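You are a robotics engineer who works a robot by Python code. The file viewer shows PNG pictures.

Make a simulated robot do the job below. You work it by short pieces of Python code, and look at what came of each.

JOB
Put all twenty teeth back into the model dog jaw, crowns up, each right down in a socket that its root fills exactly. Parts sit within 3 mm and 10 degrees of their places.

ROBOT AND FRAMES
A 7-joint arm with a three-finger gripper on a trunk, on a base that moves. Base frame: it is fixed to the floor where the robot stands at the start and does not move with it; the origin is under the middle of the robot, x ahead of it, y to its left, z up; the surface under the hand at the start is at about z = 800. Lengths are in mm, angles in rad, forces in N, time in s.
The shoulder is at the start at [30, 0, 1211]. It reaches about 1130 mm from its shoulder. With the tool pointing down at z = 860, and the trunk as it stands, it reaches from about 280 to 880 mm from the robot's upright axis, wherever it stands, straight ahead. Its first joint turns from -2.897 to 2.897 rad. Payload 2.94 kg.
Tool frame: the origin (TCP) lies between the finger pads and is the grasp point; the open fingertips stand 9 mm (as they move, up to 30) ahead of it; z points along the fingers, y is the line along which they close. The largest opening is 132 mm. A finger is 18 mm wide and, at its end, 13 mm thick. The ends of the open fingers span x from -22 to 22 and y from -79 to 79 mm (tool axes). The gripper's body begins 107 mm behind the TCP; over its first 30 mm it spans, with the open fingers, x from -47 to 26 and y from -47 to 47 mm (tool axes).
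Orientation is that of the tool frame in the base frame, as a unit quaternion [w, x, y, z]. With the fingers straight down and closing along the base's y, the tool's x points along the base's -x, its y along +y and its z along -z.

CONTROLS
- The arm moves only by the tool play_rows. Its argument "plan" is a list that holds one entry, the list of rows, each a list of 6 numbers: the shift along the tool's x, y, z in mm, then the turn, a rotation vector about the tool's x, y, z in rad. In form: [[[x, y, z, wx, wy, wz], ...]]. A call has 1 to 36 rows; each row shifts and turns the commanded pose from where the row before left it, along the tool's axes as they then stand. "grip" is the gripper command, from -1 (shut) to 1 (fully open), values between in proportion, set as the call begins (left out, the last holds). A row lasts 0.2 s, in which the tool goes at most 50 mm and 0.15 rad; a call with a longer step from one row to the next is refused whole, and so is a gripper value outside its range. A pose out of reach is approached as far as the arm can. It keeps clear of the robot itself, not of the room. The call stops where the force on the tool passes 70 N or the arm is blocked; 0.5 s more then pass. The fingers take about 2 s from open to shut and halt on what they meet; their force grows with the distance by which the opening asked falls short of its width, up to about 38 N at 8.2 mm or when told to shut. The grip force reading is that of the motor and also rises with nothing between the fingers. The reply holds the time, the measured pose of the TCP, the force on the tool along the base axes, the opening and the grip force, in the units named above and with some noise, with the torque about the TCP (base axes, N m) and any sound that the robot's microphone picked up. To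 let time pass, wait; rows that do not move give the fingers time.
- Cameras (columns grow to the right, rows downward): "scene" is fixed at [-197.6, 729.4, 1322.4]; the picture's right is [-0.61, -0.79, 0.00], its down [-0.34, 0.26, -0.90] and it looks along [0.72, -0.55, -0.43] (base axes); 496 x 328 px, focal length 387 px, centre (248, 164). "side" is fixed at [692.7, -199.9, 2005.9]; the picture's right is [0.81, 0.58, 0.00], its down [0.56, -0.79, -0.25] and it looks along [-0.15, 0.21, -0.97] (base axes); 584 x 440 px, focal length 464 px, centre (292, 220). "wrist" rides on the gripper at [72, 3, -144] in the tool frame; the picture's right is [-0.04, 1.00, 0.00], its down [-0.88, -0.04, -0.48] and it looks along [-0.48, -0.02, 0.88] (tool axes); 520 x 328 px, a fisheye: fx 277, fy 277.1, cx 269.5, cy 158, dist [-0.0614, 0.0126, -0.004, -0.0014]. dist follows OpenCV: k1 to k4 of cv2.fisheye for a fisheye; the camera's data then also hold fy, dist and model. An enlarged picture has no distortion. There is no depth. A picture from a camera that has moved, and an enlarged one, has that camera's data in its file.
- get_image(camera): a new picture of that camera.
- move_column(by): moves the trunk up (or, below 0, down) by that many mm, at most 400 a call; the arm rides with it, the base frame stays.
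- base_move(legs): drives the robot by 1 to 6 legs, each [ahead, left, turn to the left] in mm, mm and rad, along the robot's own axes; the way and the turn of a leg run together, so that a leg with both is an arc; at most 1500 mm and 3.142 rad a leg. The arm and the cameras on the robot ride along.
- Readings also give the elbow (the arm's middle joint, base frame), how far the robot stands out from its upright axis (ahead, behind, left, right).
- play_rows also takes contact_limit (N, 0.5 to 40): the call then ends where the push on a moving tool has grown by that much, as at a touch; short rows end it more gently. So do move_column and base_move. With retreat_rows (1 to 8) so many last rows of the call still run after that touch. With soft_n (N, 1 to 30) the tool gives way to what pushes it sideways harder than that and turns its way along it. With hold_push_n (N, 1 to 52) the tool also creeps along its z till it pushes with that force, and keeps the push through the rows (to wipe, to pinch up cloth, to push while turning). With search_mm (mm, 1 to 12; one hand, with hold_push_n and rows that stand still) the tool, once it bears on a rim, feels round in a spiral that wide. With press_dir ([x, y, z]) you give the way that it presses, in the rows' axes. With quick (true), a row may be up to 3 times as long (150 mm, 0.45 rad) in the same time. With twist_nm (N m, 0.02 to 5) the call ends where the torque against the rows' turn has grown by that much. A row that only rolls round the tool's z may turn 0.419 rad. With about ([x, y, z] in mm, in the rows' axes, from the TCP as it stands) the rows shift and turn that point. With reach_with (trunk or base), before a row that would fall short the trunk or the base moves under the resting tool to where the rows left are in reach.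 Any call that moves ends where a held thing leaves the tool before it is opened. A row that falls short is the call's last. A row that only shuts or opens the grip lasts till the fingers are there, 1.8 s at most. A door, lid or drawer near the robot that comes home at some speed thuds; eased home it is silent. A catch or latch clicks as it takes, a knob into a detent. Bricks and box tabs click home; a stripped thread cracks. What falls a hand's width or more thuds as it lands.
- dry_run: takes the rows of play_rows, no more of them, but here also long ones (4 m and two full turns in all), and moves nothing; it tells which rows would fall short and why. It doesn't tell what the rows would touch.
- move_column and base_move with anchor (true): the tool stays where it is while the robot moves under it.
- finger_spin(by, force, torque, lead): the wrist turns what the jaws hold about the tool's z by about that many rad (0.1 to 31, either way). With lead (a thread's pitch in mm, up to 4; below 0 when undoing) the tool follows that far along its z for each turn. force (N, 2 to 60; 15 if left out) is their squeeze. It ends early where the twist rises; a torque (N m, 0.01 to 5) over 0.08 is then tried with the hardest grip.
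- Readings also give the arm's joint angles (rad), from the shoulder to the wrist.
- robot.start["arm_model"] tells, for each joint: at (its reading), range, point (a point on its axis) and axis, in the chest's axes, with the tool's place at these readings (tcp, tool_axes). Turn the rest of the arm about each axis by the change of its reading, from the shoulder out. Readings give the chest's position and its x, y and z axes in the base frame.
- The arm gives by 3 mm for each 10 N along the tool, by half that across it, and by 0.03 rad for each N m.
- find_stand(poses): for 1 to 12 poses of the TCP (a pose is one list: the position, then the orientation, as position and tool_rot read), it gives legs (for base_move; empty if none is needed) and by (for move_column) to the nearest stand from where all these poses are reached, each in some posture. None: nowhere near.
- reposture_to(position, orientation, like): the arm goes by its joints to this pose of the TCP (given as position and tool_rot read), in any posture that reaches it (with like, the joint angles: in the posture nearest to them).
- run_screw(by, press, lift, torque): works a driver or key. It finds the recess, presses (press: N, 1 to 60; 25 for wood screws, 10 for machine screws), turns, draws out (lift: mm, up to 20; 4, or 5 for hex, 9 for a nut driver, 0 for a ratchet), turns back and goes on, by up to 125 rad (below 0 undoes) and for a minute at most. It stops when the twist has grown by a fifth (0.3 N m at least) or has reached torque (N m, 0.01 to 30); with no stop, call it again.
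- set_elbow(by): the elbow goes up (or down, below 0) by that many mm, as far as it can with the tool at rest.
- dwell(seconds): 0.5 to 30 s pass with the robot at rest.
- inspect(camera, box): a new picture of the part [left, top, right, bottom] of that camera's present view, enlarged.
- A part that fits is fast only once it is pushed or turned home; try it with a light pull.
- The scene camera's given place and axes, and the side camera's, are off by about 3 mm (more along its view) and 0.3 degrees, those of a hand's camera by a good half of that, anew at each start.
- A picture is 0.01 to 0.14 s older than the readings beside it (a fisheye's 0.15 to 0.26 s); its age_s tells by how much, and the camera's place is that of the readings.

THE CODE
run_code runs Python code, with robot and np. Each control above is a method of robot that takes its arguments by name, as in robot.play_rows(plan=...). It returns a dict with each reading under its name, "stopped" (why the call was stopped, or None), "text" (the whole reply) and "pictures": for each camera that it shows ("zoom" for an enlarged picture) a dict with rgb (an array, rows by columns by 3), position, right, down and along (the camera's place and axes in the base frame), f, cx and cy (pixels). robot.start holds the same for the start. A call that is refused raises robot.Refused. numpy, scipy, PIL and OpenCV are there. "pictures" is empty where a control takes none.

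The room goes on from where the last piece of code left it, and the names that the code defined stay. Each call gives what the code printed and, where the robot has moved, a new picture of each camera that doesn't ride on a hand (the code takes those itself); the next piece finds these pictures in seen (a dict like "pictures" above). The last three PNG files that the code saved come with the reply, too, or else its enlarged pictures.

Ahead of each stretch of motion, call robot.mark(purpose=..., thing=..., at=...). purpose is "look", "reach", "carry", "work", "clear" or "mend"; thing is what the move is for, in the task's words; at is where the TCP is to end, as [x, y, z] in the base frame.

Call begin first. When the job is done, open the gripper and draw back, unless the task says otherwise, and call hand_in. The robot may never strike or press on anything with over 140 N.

Request:
begin()

```text
The code runs in /workdir/runs/start0.
t: 0.0
position: [403.3, -236.2, 1146.9]
tool_rot: [-0.001, 0.0, 1.0, 0.0]
wrist_force: [1.0, 0.0, -0.4]
ft_torque: [-0.01, 0.0, -0.01]
opening: 132.2
grasp_force: 0.0
joint angles: [0.567, -0.086, 0.38, 1.929, 0.002, 0.916, -0.567]
elbow: [101.6, -45.7, 1635.5]
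trunk travel left (down, up): [-275.0, 265.0]
robot x, y, heading: [0.2, 1.7, 0.001]
stands out: [469.0, 270.0, 272.0, 325.0]
chest position: [2.4, -2.1, 1210.2]
chest axes: [[1.0, 0.0, -0.0028], [0.0, 1.0, 0.0005], [0.0028, -0.0005, 1.0]]
at 0 s; pictures: scene, side
```

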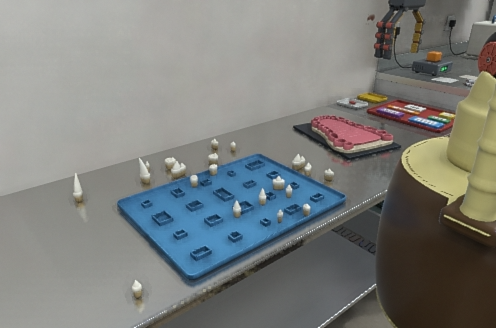

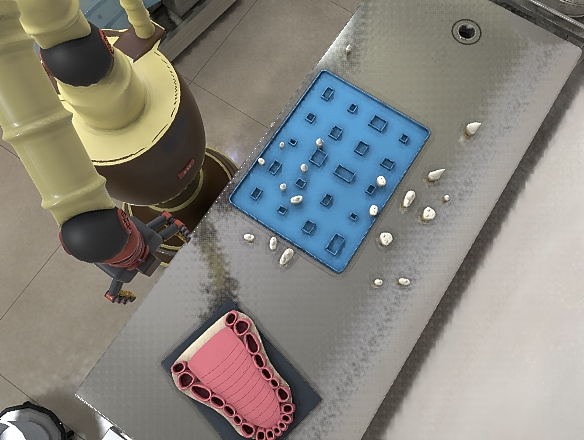

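```python
import numpy as np, cv2
from PIL import Image
print({k:v for k,v in robot.start.items() if k not in ('pictures','text')})
for k,p in robot.start['pictures'].items():
    print(k,{a:b for a,b in p.items() if a!='rgb'})
def save(p,name):
    Image.fromarray(p['rgb'] if isinstance(p,dict) else p).save(name)
r=robot.inspect(camera='side',box=[160,295,330,440]); print(r['text']); p=r['pictures']['zoom']; print(p['rgb'].shape,{a:b for a,b in p.items() if a!='rgb'}); save(p,'a.png')
r=robot.inspect(camera='side',box=[220,30,500,300]); save(r['pictures']['zoom'],'b.png')
r=robot.get_image(camera='wrist'); save(r['pictures']['wrist'],'c.png'); print({a:b for a,b in r['pictures']['wrist'].items() if a!='rgb'})
```

```text
{'stopped': None, 't': 0.0, 'position': [403.3, -236.2, 1146.9], 'tool_rot': [-0.001, 0.0, 1.0, 0.0], 'wrist_force': [1.0, 0.0, -0.4], 'ft_torque': [-0.01, 0.0, -0.01], 'opening': 132.2, 'grasp_force': 0.0, 'joint angles': [0.567, -0.086, 0.38, 1.929, 0.002, 0.916, -0.567], 'elbow': [101.6, -45.7, 1635.5], 'trunk travel left (down, up)': [-275.0, 265.0], 'robot x, y, heading': [0.2, 1.7, 0.001], 'stands out': [469.0, 270.0, 272.0, 325.0], 'chest position': [2.4, -2.1, 1210.2], 'chest axes': [[1.0, 0.0, -0.0028], [0.0, 1.0, 0.0005], [0.0028, -0.0005, 1.0]], 'arm_model': {'at': [0.56671, -0.08517, 0.37996, 1.92824, 0.00122, 0.917, -0.56758], 'range': [[-2.86234, 2.86234], [-1.46608, 2.05949], [-0.45379, 1.65806], [0.03491, 2.56563], [-2.86234, 2.86234], [-2.00713, 2.00713], [-3.00197, 3.00197]], 'point': [[27.1, 0.5, -176.9], [26.6, 0.6, 1.1], [10.0, 10.9, 223.9], [97.8, -45.2, 426.0], [207.8, -115.2, 379.2], [396.4, -235.0, 209.4], [396.8, -235.1, 139.4]], 'axis': [[0.0028, -0.0005, -1.0], [0.5369, 0.8436, 0.0011], [0.5369, 0.8436, 0.0011], [0.5369, 0.8436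, 0.0011], [0.6721, -0.427, -0.6049], [0.5375, 0.8433, 0.002], [0.0045, -0.0005, -1.0]], 'slides': [False, False, False, False, False, False, False], 'tcp': [397.6, -235.2, -58.6], 'tool_axes': [[-1.0, 0.0, -0.0045], [0.0, 1.0, -0.0005], [0.0045, -0.0005, -1.0]]}}
scene {'position': array([-197.6,  729.4, 1322.4]), 'right': array([-0.6076, -0.7943,  0.    ]), 'down': array([-0.3418,  0.2615, -0.9027]), 'along': array([ 0.717 , -0.5485, -0.4303]), 'f': 387.0, 'cx': 248.0, 'cy': 164.0, 'age_s': 0.043}
wrist {'position': array([ 332. , -233.9, 1290.6]), 'right': array([ 4.220e-02,  9.991e-01, -4.000e-04]), 'down': array([ 0.8791, -0.037 ,  0.4752]), 'along': array([ 0.4748, -0.0204, -0.8799]), 'f': 277.0, 'cx': 269.5, 'cy': 158.0, 'fy': 277.1, 'dist': array([-0.0614,  0.0126, -0.004 , -0.0014]), 'model': 'fisheye', 'age_s': 0.186}
side {'position': array([ 692.7, -199.9, 2005.9]), 'right': array([0.8142, 0.5806, 0.    ]), 'down': array([ 0.5617, -0.7877, -0.2533]), 'along': array([-0.147 ,  0.2062, -0.9674]), 'f': 464.0, 'cx': 292.0, 'cy': 220.0, 'age_s': 0.036}
3.03 times; it has an f, cx and cy of its own
(440, 584, 3) {'position': array([ 692.7, -199.9, 2005.9]), 'right': array([0.8142, 0.5806, 0.    ]), 'down': array([ 0.5617, -0.7877, -0.2533]), 'along': array([-0.147 ,  0.2062, -0.9674]), 'f': 1408.0, 'cx': 434.6, 'cy': -227.6, 'age_s': 0.036}
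{'position': array([ 332. , -233.9, 1290.6]), 'right': array([ 4.220e-02,  9.991e-01, -4.000e-04]), 'down': array([ 0.8791, -0.037 ,  0.4752]), 'along': array([ 0.4748, -0.0204, -0.8799]), 'f': 277.0, 'cx': 269.5, 'cy': 158.0, 'fy': 277.1, 'dist': array([-0.0614,  0.0126, -0.004 , -0.0014]), 'model': 'fisheye', 'age_s': 0.186}
at 0 s; pictures: a.png, b.png, c.png
```

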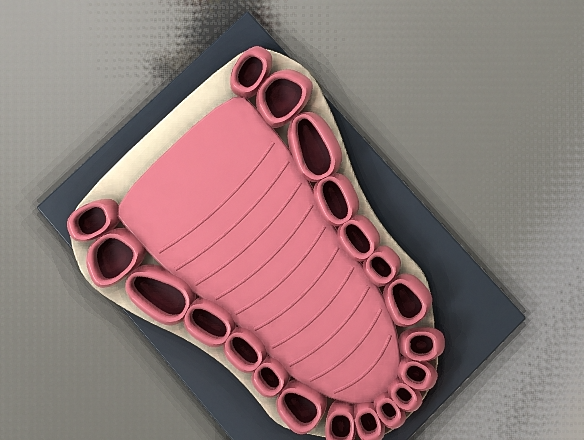

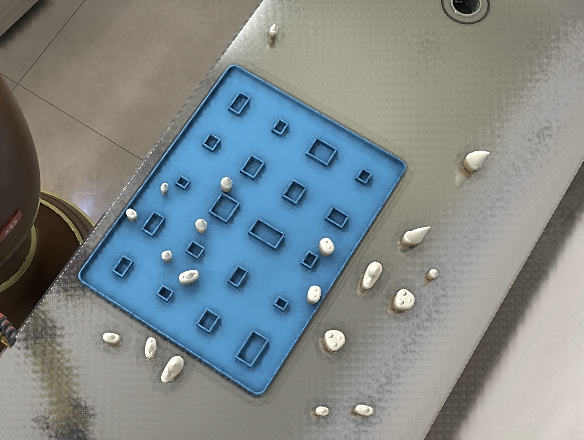

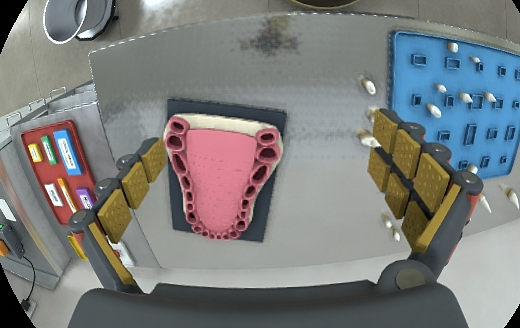

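```python
Z={}
def zoom(cam,box,name=None):
    r=robot.inspect(camera=cam,box=box); p=r['pictures']['zoom']
    if name: save(p,name); Z[name]=p
    return p
zoom('scene',[130,130,250,210],'a.png')
zoom('scene',[225,145,345,225],'b.png')
zoom('scene',[285,100,405,180],'c.png')
```

```text
at 0 s; pictures: a.png, b.png, c.png
```

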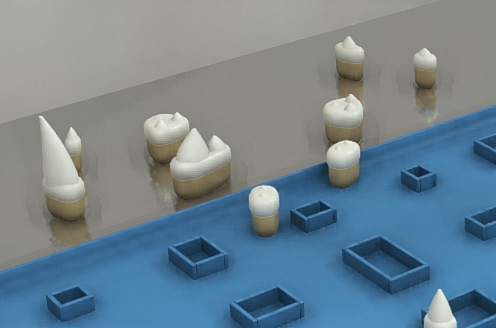

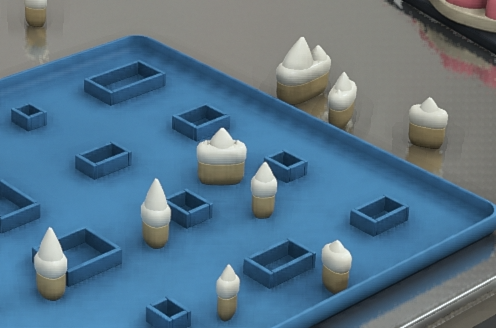

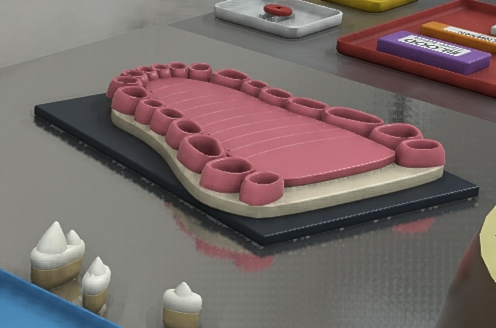

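```python
p=zoom('wrist',[150,95,300,250],'a.png'); print(p['rgb'].shape,{a:b for a,b in p.items() if a!='rgb'})
p=zoom('wrist',[160,110,247,165],'b.png'); print(p['rgb'].shape,{a:b for a,b in p.items() if a!='rgb'})
p=zoom('wrist',[180,190,267,245],'c.png'); print(p['rgb'].shape,{a:b for a,b in p.items() if a!='rgb'})
```

```text
(520, 520, 3) {'position': array([ 332. , -233.9, 1290.6]), 'right': array([ 4.220e-02,  9.991e-01, -4.000e-04]), 'down': array([ 0.8791, -0.037 ,  0.4752]), 'along': array([ 0.4748, -0.0204, -0.8799]), 'f': 826.8, 'cx': 414.7, 'cy': 207.9, 'age_s': 0.186}
(520, 520, 3) {'position': array([ 332. , -233.9, 1290.6]), 'right': array([ 4.220e-02,  9.991e-01, -4.000e-04]), 'down': array([ 0.8791, -0.037 ,  0.4752]), 'along': array([ 0.4748, -0.0204, -0.8799]), 'f': 1502.9, 'cx': 642.2, 'cy': 380.3, 'age_s': 0.186}
(520, 520, 3) {'position': array([ 332. , -233.9, 1290.6]), 'right': array([ 4.220e-02,  9.991e-01, -4.000e-04]), 'down': array([ 0.8791, -0.037 ,  0.4752]), 'along': array([ 0.4748, -0.0204, -0.8799]), 'f': 1515.9, 'cx': 533.3, 'cy': -87.5, 'age_s': 0.186}
at 0 s; pictures: a.png, b.png, c.png
```

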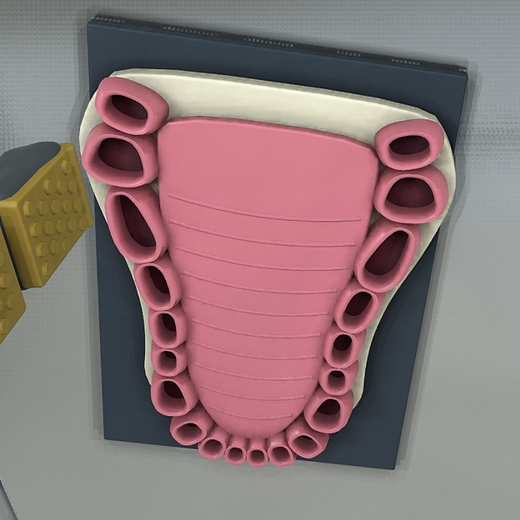

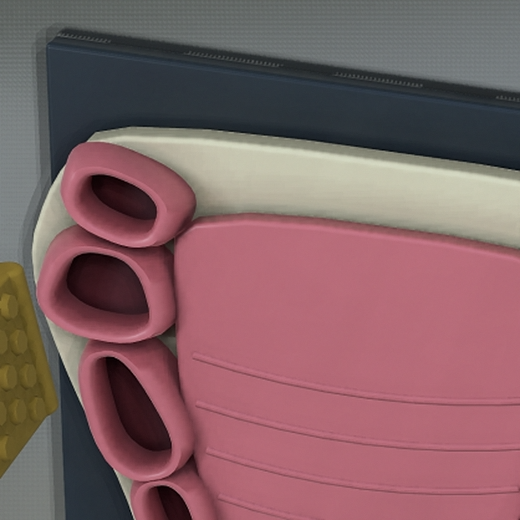

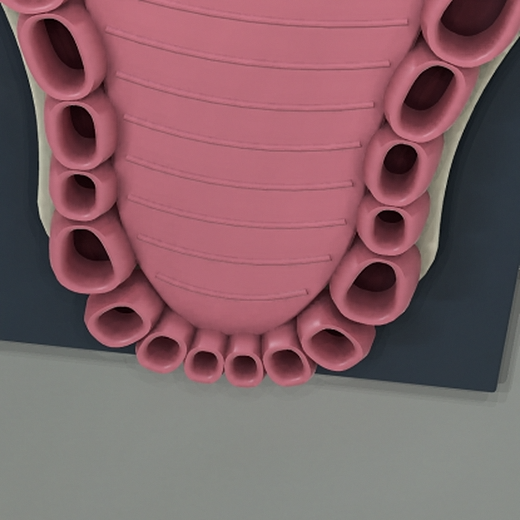

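```python
from scipy.spatial.transform import Rotation as Rot
def camR(p): return np.array([p['right'],p['down'],p['along']],float)
def proj(p,X):
    X=np.asarray(X,float); c=(X-p['position'])@camR(p).T
    if p.get('model')=='fisheye':
        r=np.hypot(c[...,0],c[...,1]); th=np.arctan2(r,c[...,2]); k=p['dist']
        td=th*(1+k[0]*th**2+k[1]*th**4+k[2]*th**6+k[3]*th**8); s=td/np.maximum(r,1e-9)
        return np.stack([p['cx']+p['f']*c[...,0]*s,p['cy']+p['fy']*c[...,1]*s],-1)
    return np.stack([p['cx']+p['f']*c[...,0]/c[...,2],p['cy']+p['f']*c[...,1]/c[...,2]],-1)
def ray(p,uv):
    uv=np.asarray(uv,float)
    if p.get('model')=='fisheye':
        x=(uv[...,0]-p['cx'])/p['f']; y=(uv[...,1]-p['cy'])/p['fy']; td=np.hypot(x,y); th=td.copy(); k=p['dist']
        for i in range(30): th=th-(th*(1+k[0]*th**2+k[1]*th**4+k[2]*th**6+k[3]*th**8)-td)
        s=np.sin(th)/np.maximum(td,1e-9); c=np.stack([x*s,y*s,np.cos(th)],-1)
    else:
        c=np.stack([(uv[...,0]-p['cx'])/p['f'],(uv[...,1]-p['cy'])/p['f'],np.ones(uv.shape[:-1])],-1)
    d=c@camR(p); return d/np.linalg.norm(d,axis=-1,keepdims=True)
def onz(p,uv,z):
    d=ray(p,uv); t=(z-p['position'][2])/d[...,2]; return p['position']+d*t[...,None]
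def tri(obs):
    A=np.zeros((3,3)); b=np.zeros(3)
    for p,uv in obs:
        d=ray(p,uv); M=np.eye(3)-np.outer(d,d); A+=M; b+=M@p['position']
    X=np.linalg.solve(A,b)
    return X,[round(float(np.linalg.norm(np.cross(X-p['position'],ray(p,uv)))),2) for p,uv in obs]
def ortho(ps,x0,x1,y0,y1,z,s=5):
    # image: right=+y, down=+x
    xs=x0+(np.arange(int((x1-x0)*s)))/s; ys=y0+(np.arange(int((y1-y0)*s)))/s
    X,Y=np.meshgrid(xs,ys,indexing='ij'); P=np.stack([X,Y,np.full_like(X,z)],-1)
    out=np.zeros(X.shape+(3,),np.uint8); best=np.full(X.shape,-1.0)
    for p in ps:
        uv=proj(p,P).astype(np.float32); h,w=p['rgb'].shape[:2]
        m=np.minimum(np.minimum(uv[...,0],w-1-uv[...,0]),np.minimum(uv[...,1],h-1-uv[...,1]))
        im=cv2.remap(np.ascontiguousarray(p['rgb']),uv[...,0],uv[...,1],cv2.INTER_CUBIC)
        k=(m>0)&(m>best); out[k]=im[k]; best[k]=m[k]
    return out
def tiles(cam,box,w,h,ov=0.15):
    ps=[]; nx=max(1,int(np.ceil((box[2]-box[0]-w)/(w*(1-ov))))+1); ny=max(1,int(np.ceil((box[3]-box[1]-h)/(h*(1-ov))))+1)
    for u in np.linspace(box[0],box[2]-w,nx):
        for v in np.linspace(box[1],box[3]-h,ny):
            ps.append(zoom(cam,[int(u),int(v),int(u)+w,int(v)+h]))
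    return ps
sideJ=tiles('side',[155,290,330,440],97,73)
wr0J=tiles('wrist',[155,90,300,250],70,70)
print(len(sideJ),len(wr0J),sideJ[0]['f'],wr0J[0]['f'])
S0=robot.start['pictures']
print(onz(S0['side'],[[235,318],[180,370],[270,435]],830))
save(ortho(sideJ,380,660,-420,-160,830,3.5),'a.png')
save(ortho(wr0J,380,660,-420,-160,830,3.5),'b.png')
```

```text
6 9 2793.5 1772.5
[[ 544.82212929 -236.17266122  830.        ]
 [ 511.21135181 -411.24573037  830.        ]
 [ 773.638792   -401.87119802  830.        ]]
at 0 s; pictures: a.png, b.png
```

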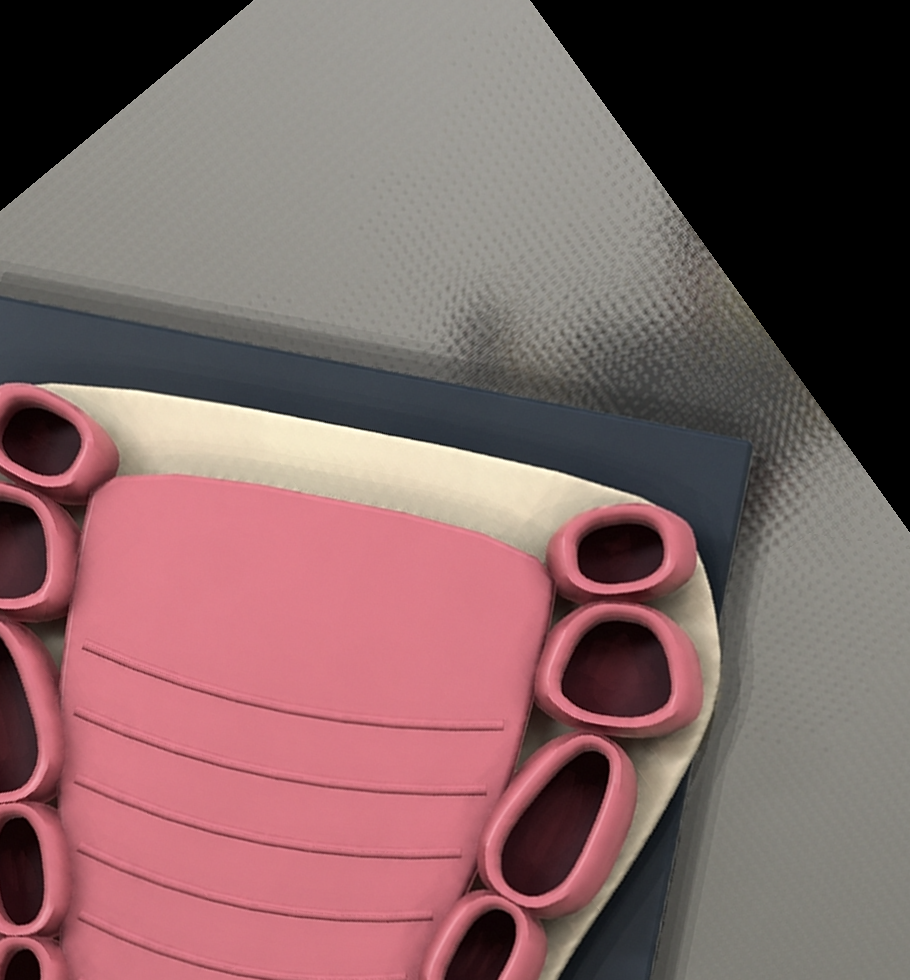

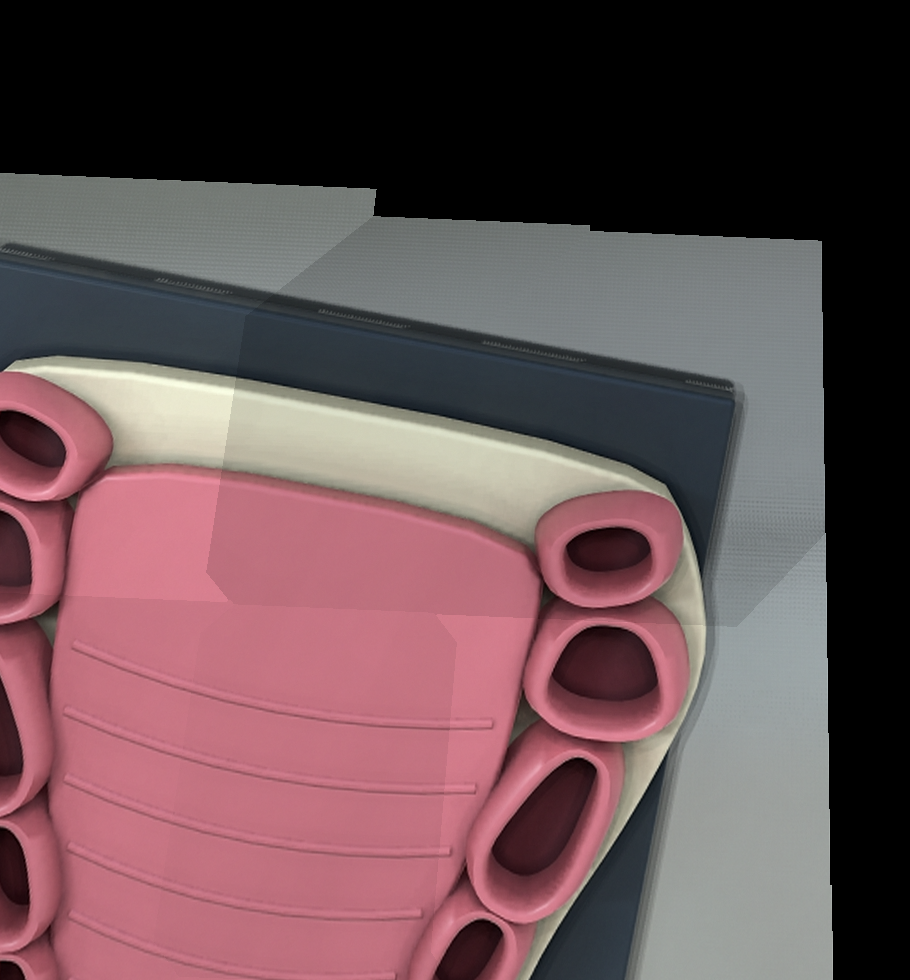

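```python
save(ortho(sideJ,480,800,-460,-200,835,3.5),'a.png')
save(ortho(wr0J,480,800,-460,-200,835,3.5),'b.png')
sideT=tiles('side',[225,30,500,305],97,73)
print(len(sideT))
print(onz(S0['side'],[[350,48],[473,128],[404,282],[249,237]],820))
save(ortho(sideT,400,900,-120,560,820,1.8),'c.png')
```

```text
20
[[348.61912007 574.99356782 820.        ]
 [769.292359   561.49756895 820.        ]
 [840.26239105  85.65494197 820.        ]
 [447.58112722 -49.90231345 820.        ]]
at 0 s; pictures: a.png, b.png, c.png
```

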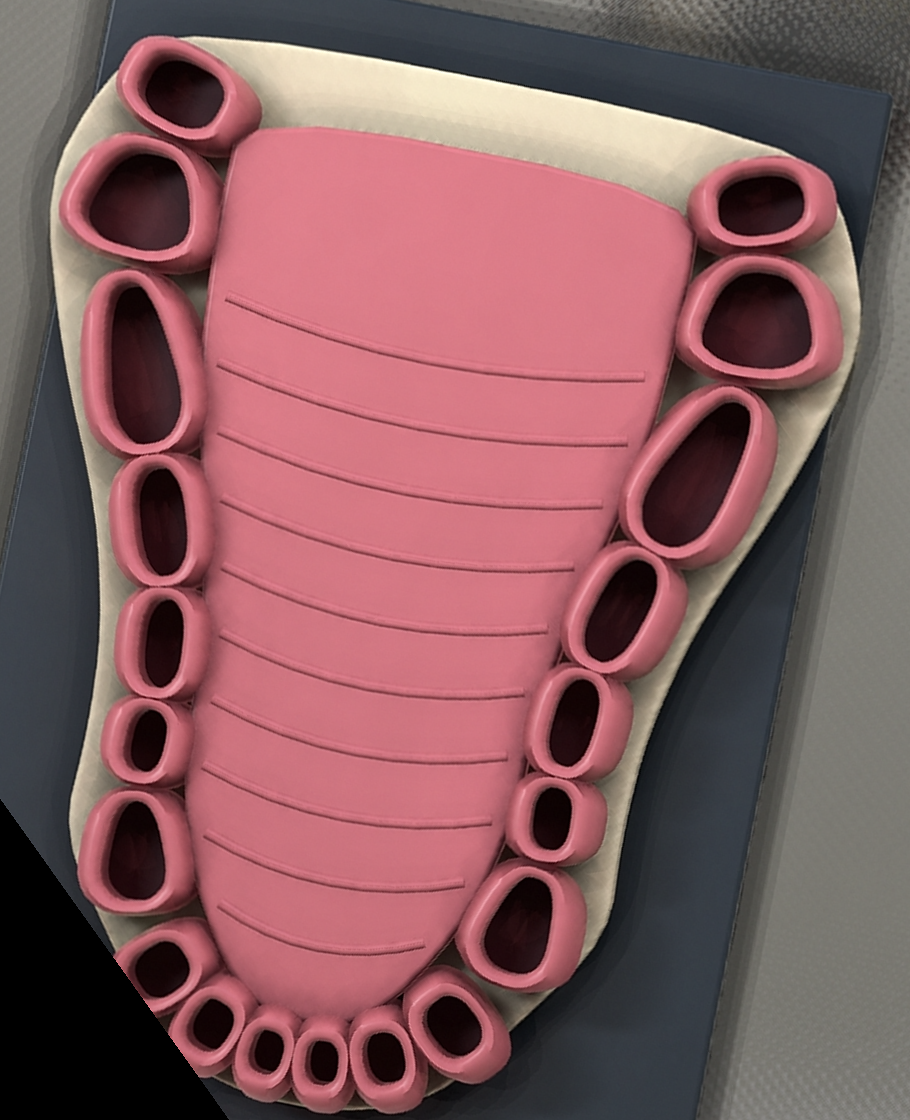

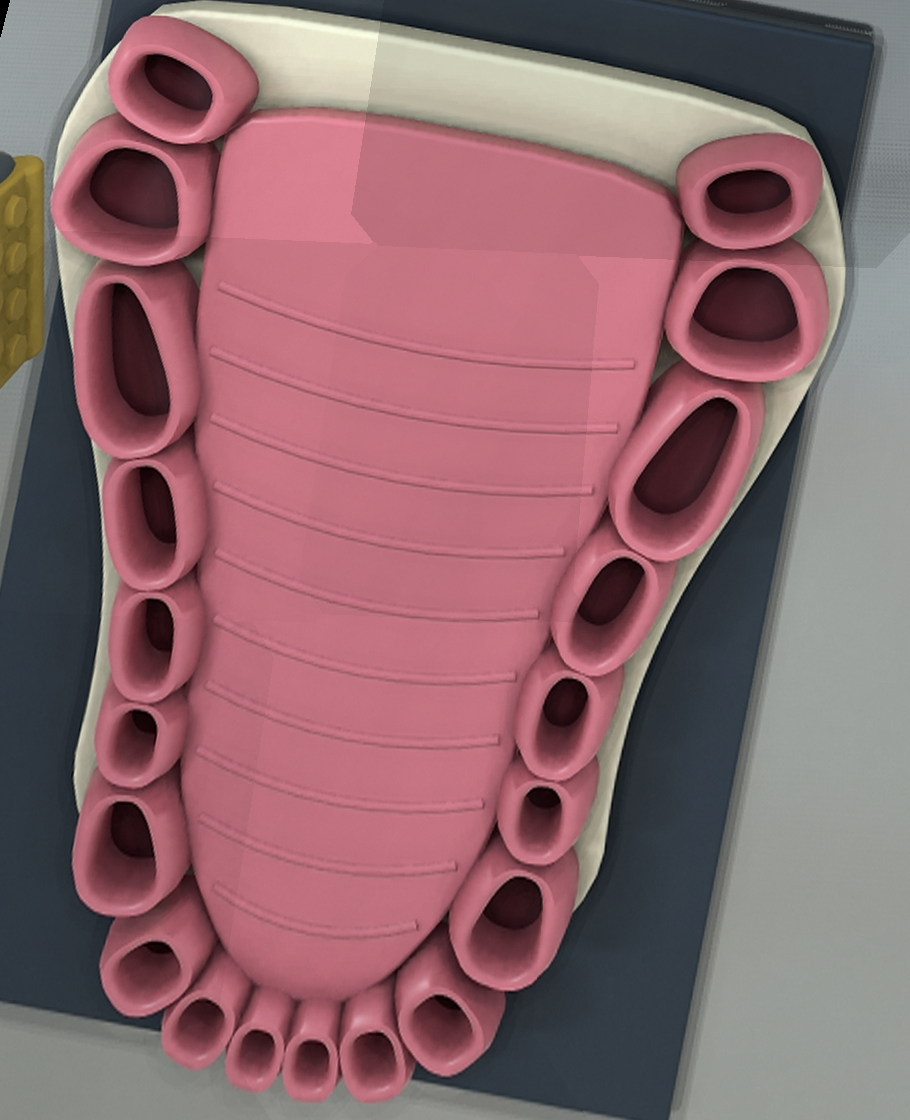

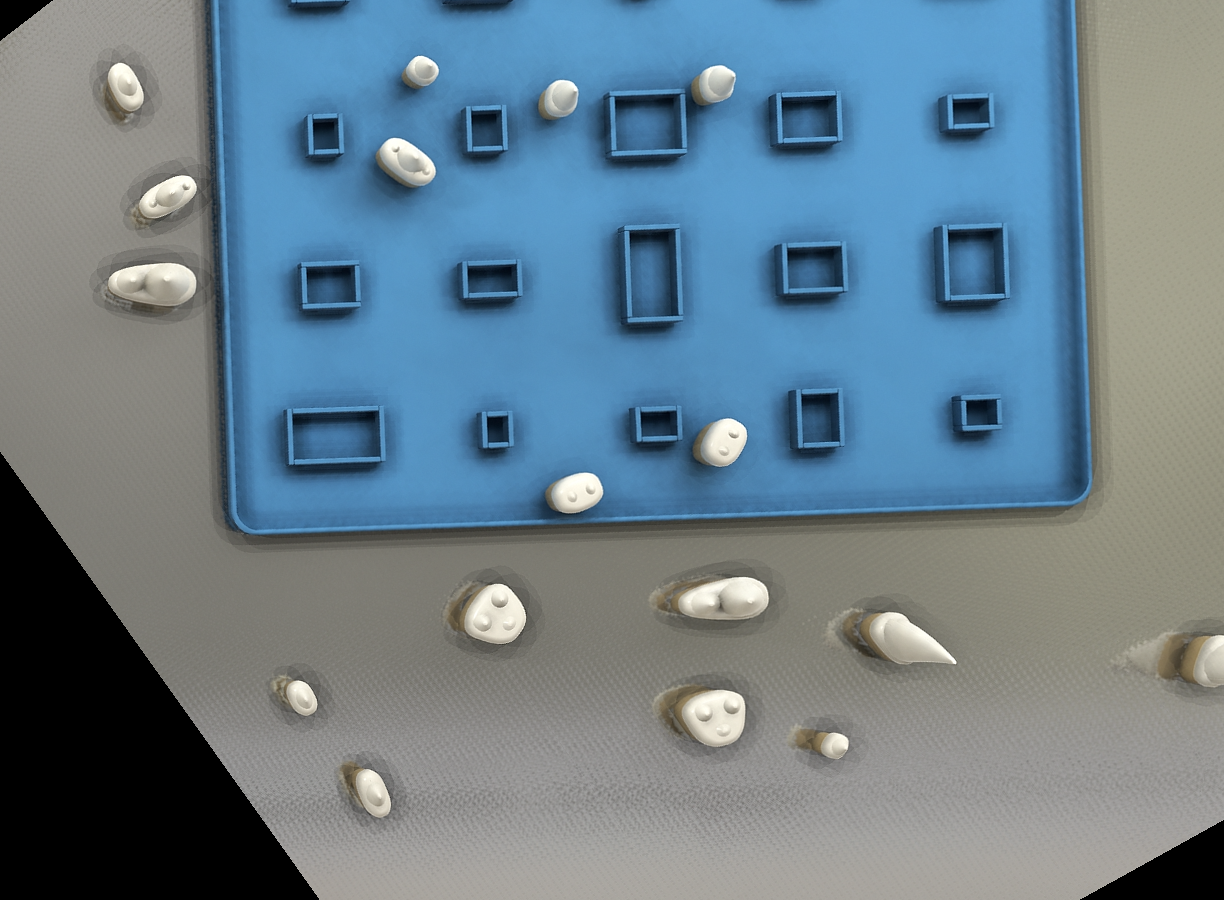

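```python
save(ortho(sideT,300,900,-100,640,825,1.7),'a.png')
zoom('wrist',[340,90,500,260],'b.png')
zoom('wrist',[50,120,200,290],'c.png')
```

```text
at 0 s; pictures: a.png, b.png, c.png
```

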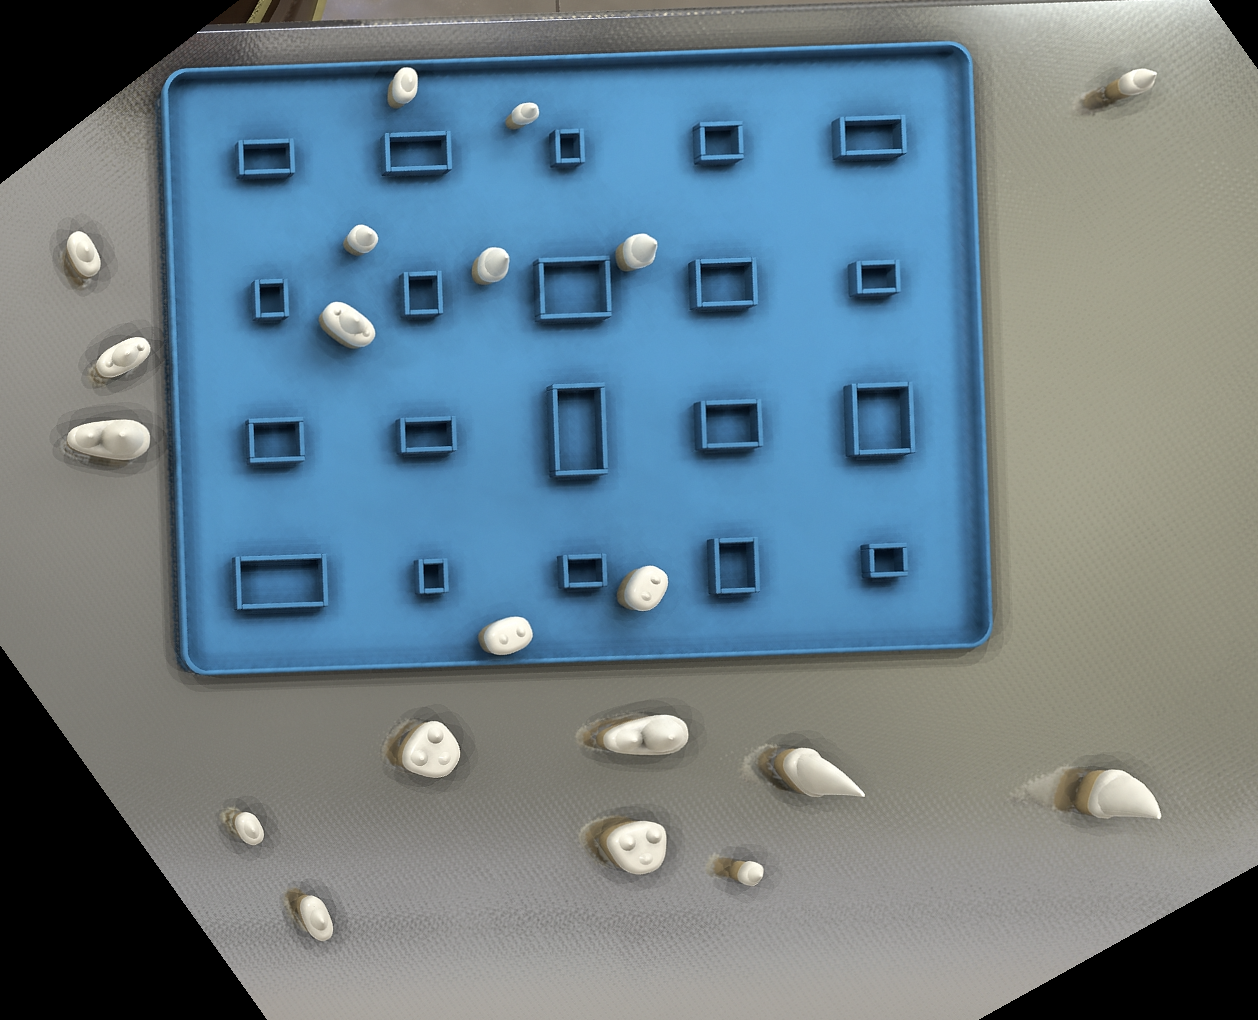

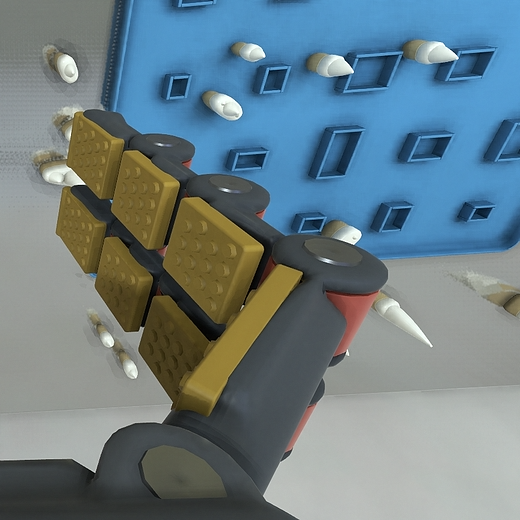

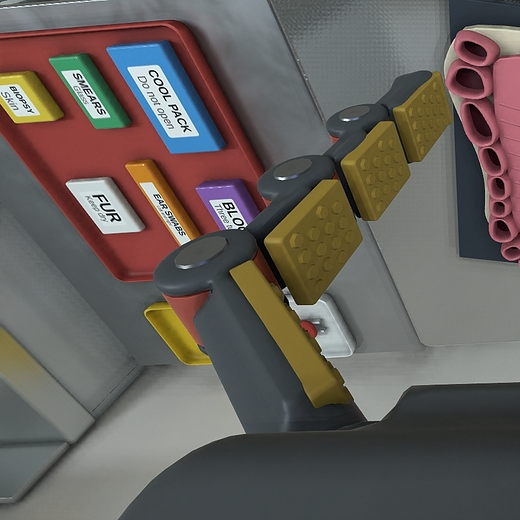

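```python
import matplotlib
print(matplotlib.__version__)
```

```text
Traceback (most recent call last):
  File "code7", line 2, in <module>
    import matplotlib
ModuleNotFoundError: No module named 'matplotlib'
at 0 s; pictures: none, as the robot has not moved
```

```python
sceneJ=tiles('scene',[285,105,410,165],83,55)
save(ortho(sideJ,480,640,-460,-340,835,7),'a.png')
save(ortho(sideJ,520,680,-310,-190,835,7),'b.png')
save(ortho(sideJ,670,810,-450,-280,835,7),'c.png')
```

```text
at 0 s; pictures: a.png, b.png, c.png
```

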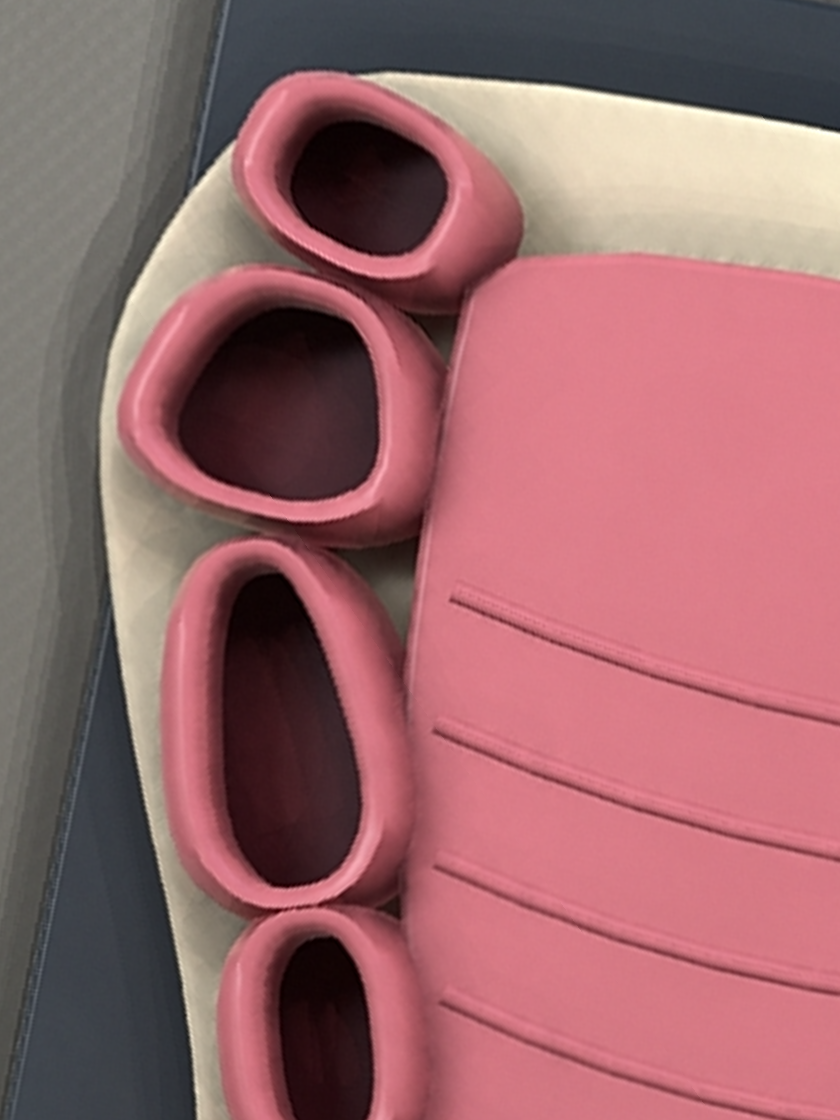

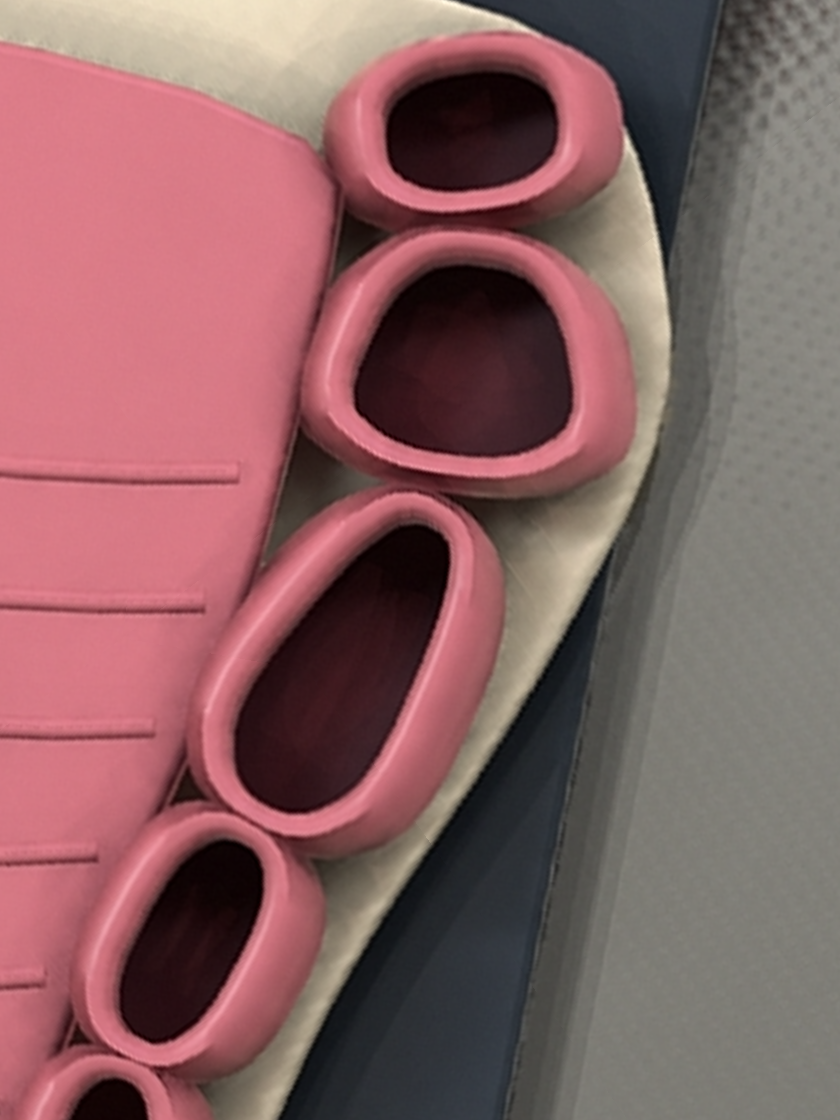

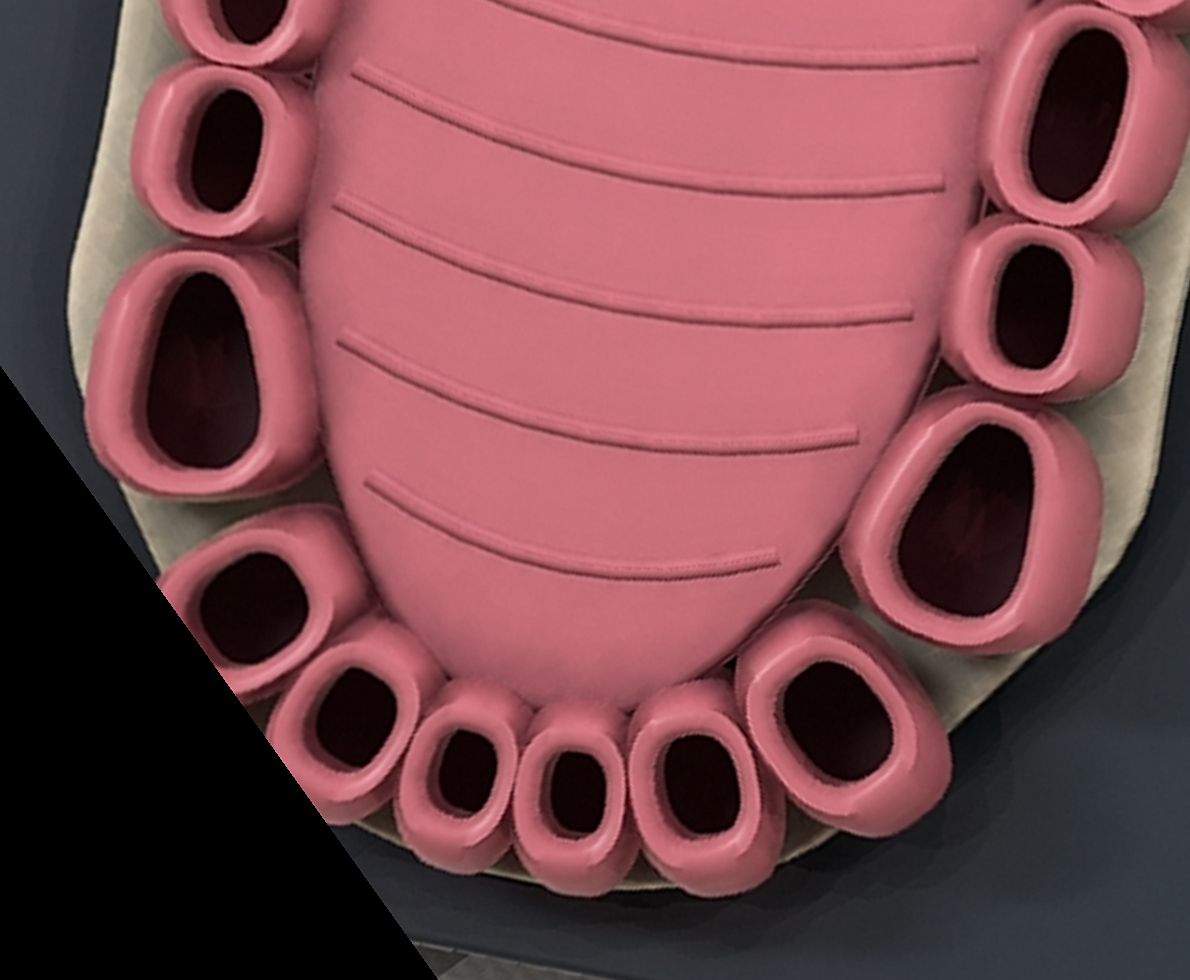

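```python
T0=dict(A=(449,-51),B=(510,-27),C=(558,-36),D=(441,112),E=(456,189),F=(448,274),G=(491,104),H=(351,138),I=(367,207),J=(348,568),K=(646,278),L=(674,198),M=(741,153),N=(798,275),O=(732,278),P=(753,372),Q=(767,555),R=(814,341),S=(787,46),T=(840,86))
def zoom_at(cam,X,base=None):
    base=base or S0[cam]
    H,W=base['rgb'].shape[:2]; w,h=int(np.ceil(W/6)),int(np.ceil(H/6))
    u,v=proj(base,X); l=int(np.clip(round(u-w/2),0,W-w)); t=int(np.clip(round(v-h/2),0,H-h))
    return zoom(cam,[l,t,l+w,t+h])
def crop(p,X,hw,scale):
    u,v=proj(p,X); M=np.array([[scale,0,hw-scale*u],[0,scale,hw-scale*v]])
    return cv2.warpAffine(np.ascontiguousarray(p['rgb']),M,(2*hw,2*hw),flags=cv2.INTER_CUBIC)
def sheet(ims,n,labels=None):
    ims=[i.copy() for i in ims]
    if labels:
        for i,l in zip(ims,labels): cv2.putText(i,str(l),(4,18),cv2.FONT_HERSHEY_SIMPLEX,0.6,(255,255,0),2)
    while len(ims)%n: ims.append(np.zeros_like(ims[0]))
    return np.vstack([np.hstack(ims[i:i+n]) for i in range(0,len(ims),n)])
TS={};TC={}
for k,(x,y) in T0.items():
    TS[k]=zoom_at('side',[x,y,820]); TC[k]=zoom_at('scene',[x,y,820])
save(sheet([crop(TS[k],[*T0[k],825],130,2.0) for k in T0],5,list(T0)),'a.png')
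save(sheet([crop(TC[k],[*T0[k],822],130,1.7) for k in T0],5,list(T0)),'b.png')
```

```text
at 0 s; pictures: a.png, b.png
```

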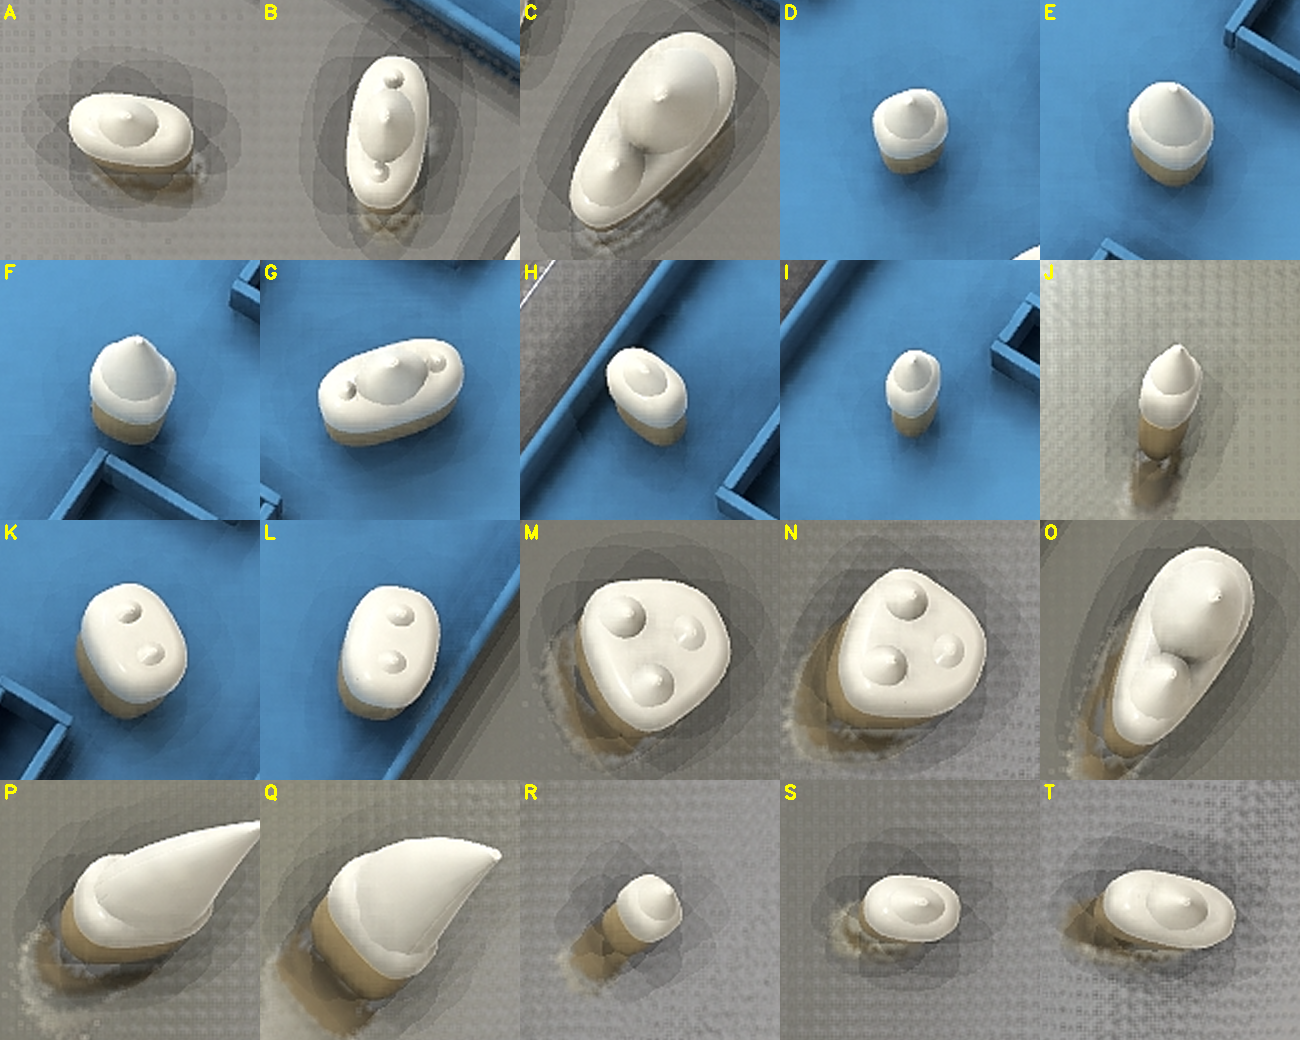

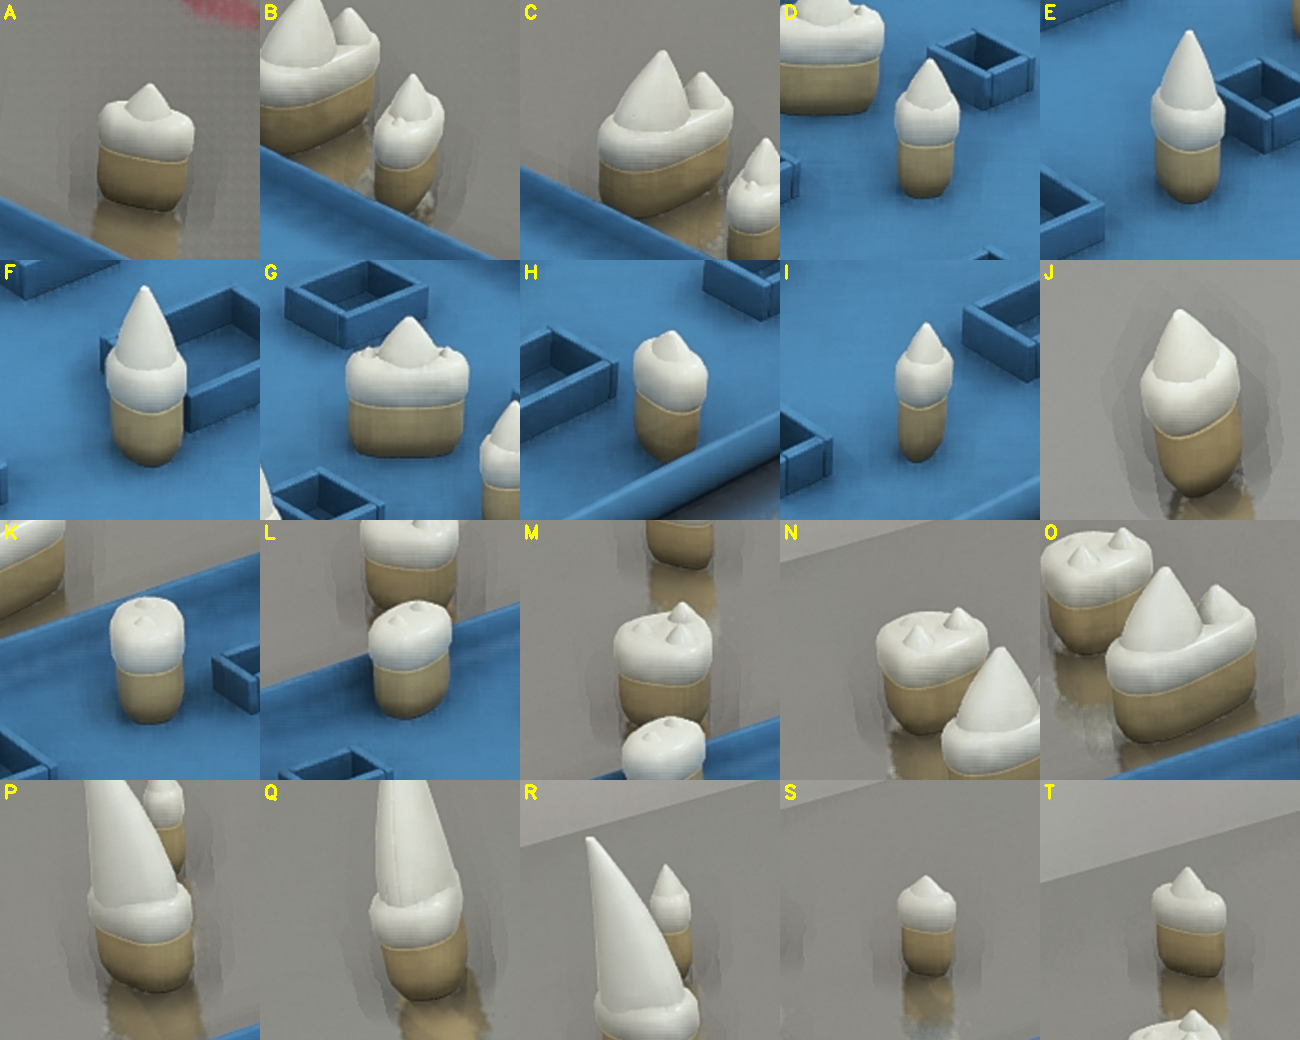

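```python
def q2R(q): return Rot.from_quat([q[1],q[2],q[3],q[0]])
def R2q(R): q=R.as_quat(); return [q[3],q[0],q[1],q[2]]
def Rpsi(psi):
    c,s=np.cos(psi),np.sin(psi); return Rot.from_matrix(np.array([[-c,-s,0],[-s,c,0],[0,0,-1]]).T)
def psi_of(R): y=R.as_matrix()[:,1]; return np.arctan2(-y[0],y[1])
D=np.deg2rad
class St: pass
st=St(); st.p=np.array(robot.start['position'],float); st.R=q2R(robot.start['tool_rot']); st.cp=st.p.copy(); st.cR=st.R; st.r=robot.start
def rows_from(poses,p0,R0):
    rows=[]; p,R=p0,R0
    for pn,Rn in poses:
        rows.append([float(v) for v in np.r_[R.inv().apply(pn-p),(R.inv()*Rn).as_rotvec()]]); p,R=pn,Rn
    return rows
def upd(r,show=True):
    st.r=r; st.p=np.array(r['position'],float); st.R=q2R(r['tool_rot'])
    if show:
        z=st.R.as_matrix()[:,2]
        print('t',r['t'],'p',st.p,'psi %.2f'%np.rad2deg(psi_of(st.R)),'z-axis',z[:2].round(4),'F',r['wrist_force'],'open',r['opening'],'gf',r['grasp_force'],'stop',r['stopped'])
for name,(x,y,z,psi) in dict(L=(674,198,845,-75),R=(814,341,845,0),Q=(767,555,845,0),I1=(783,-368,865,-100),H=(351,138,848,0),J=(348,568,845,0),I3=(757,-413,865,-130)).items():
    r=robot.dry_run(plan=[rows_from([(np.array([x,y,z],float),Rpsi(D(psi)))],st.p,st.R)])
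    print(name,r['text'])
```

```text
L every row is in reach
R every row is in reach
Q would fall short: row 1 (row 1: the arm is stretched; short by 73.0 mm and 0.0 rad; no clear posture reaches the last pose from here; it does with the base 200.0 mm ahead and 0.0 to the left; it does with the tool turned by [0.367, -0.367, 0.0] rad about the base axes; with reach_with the robot looks for a place from which the rows are in reach)
I1 every row is in reach
H every row is in reach
J every row is in reach
I3 every row is in reach
at 0 s; pictures: scene, side
```

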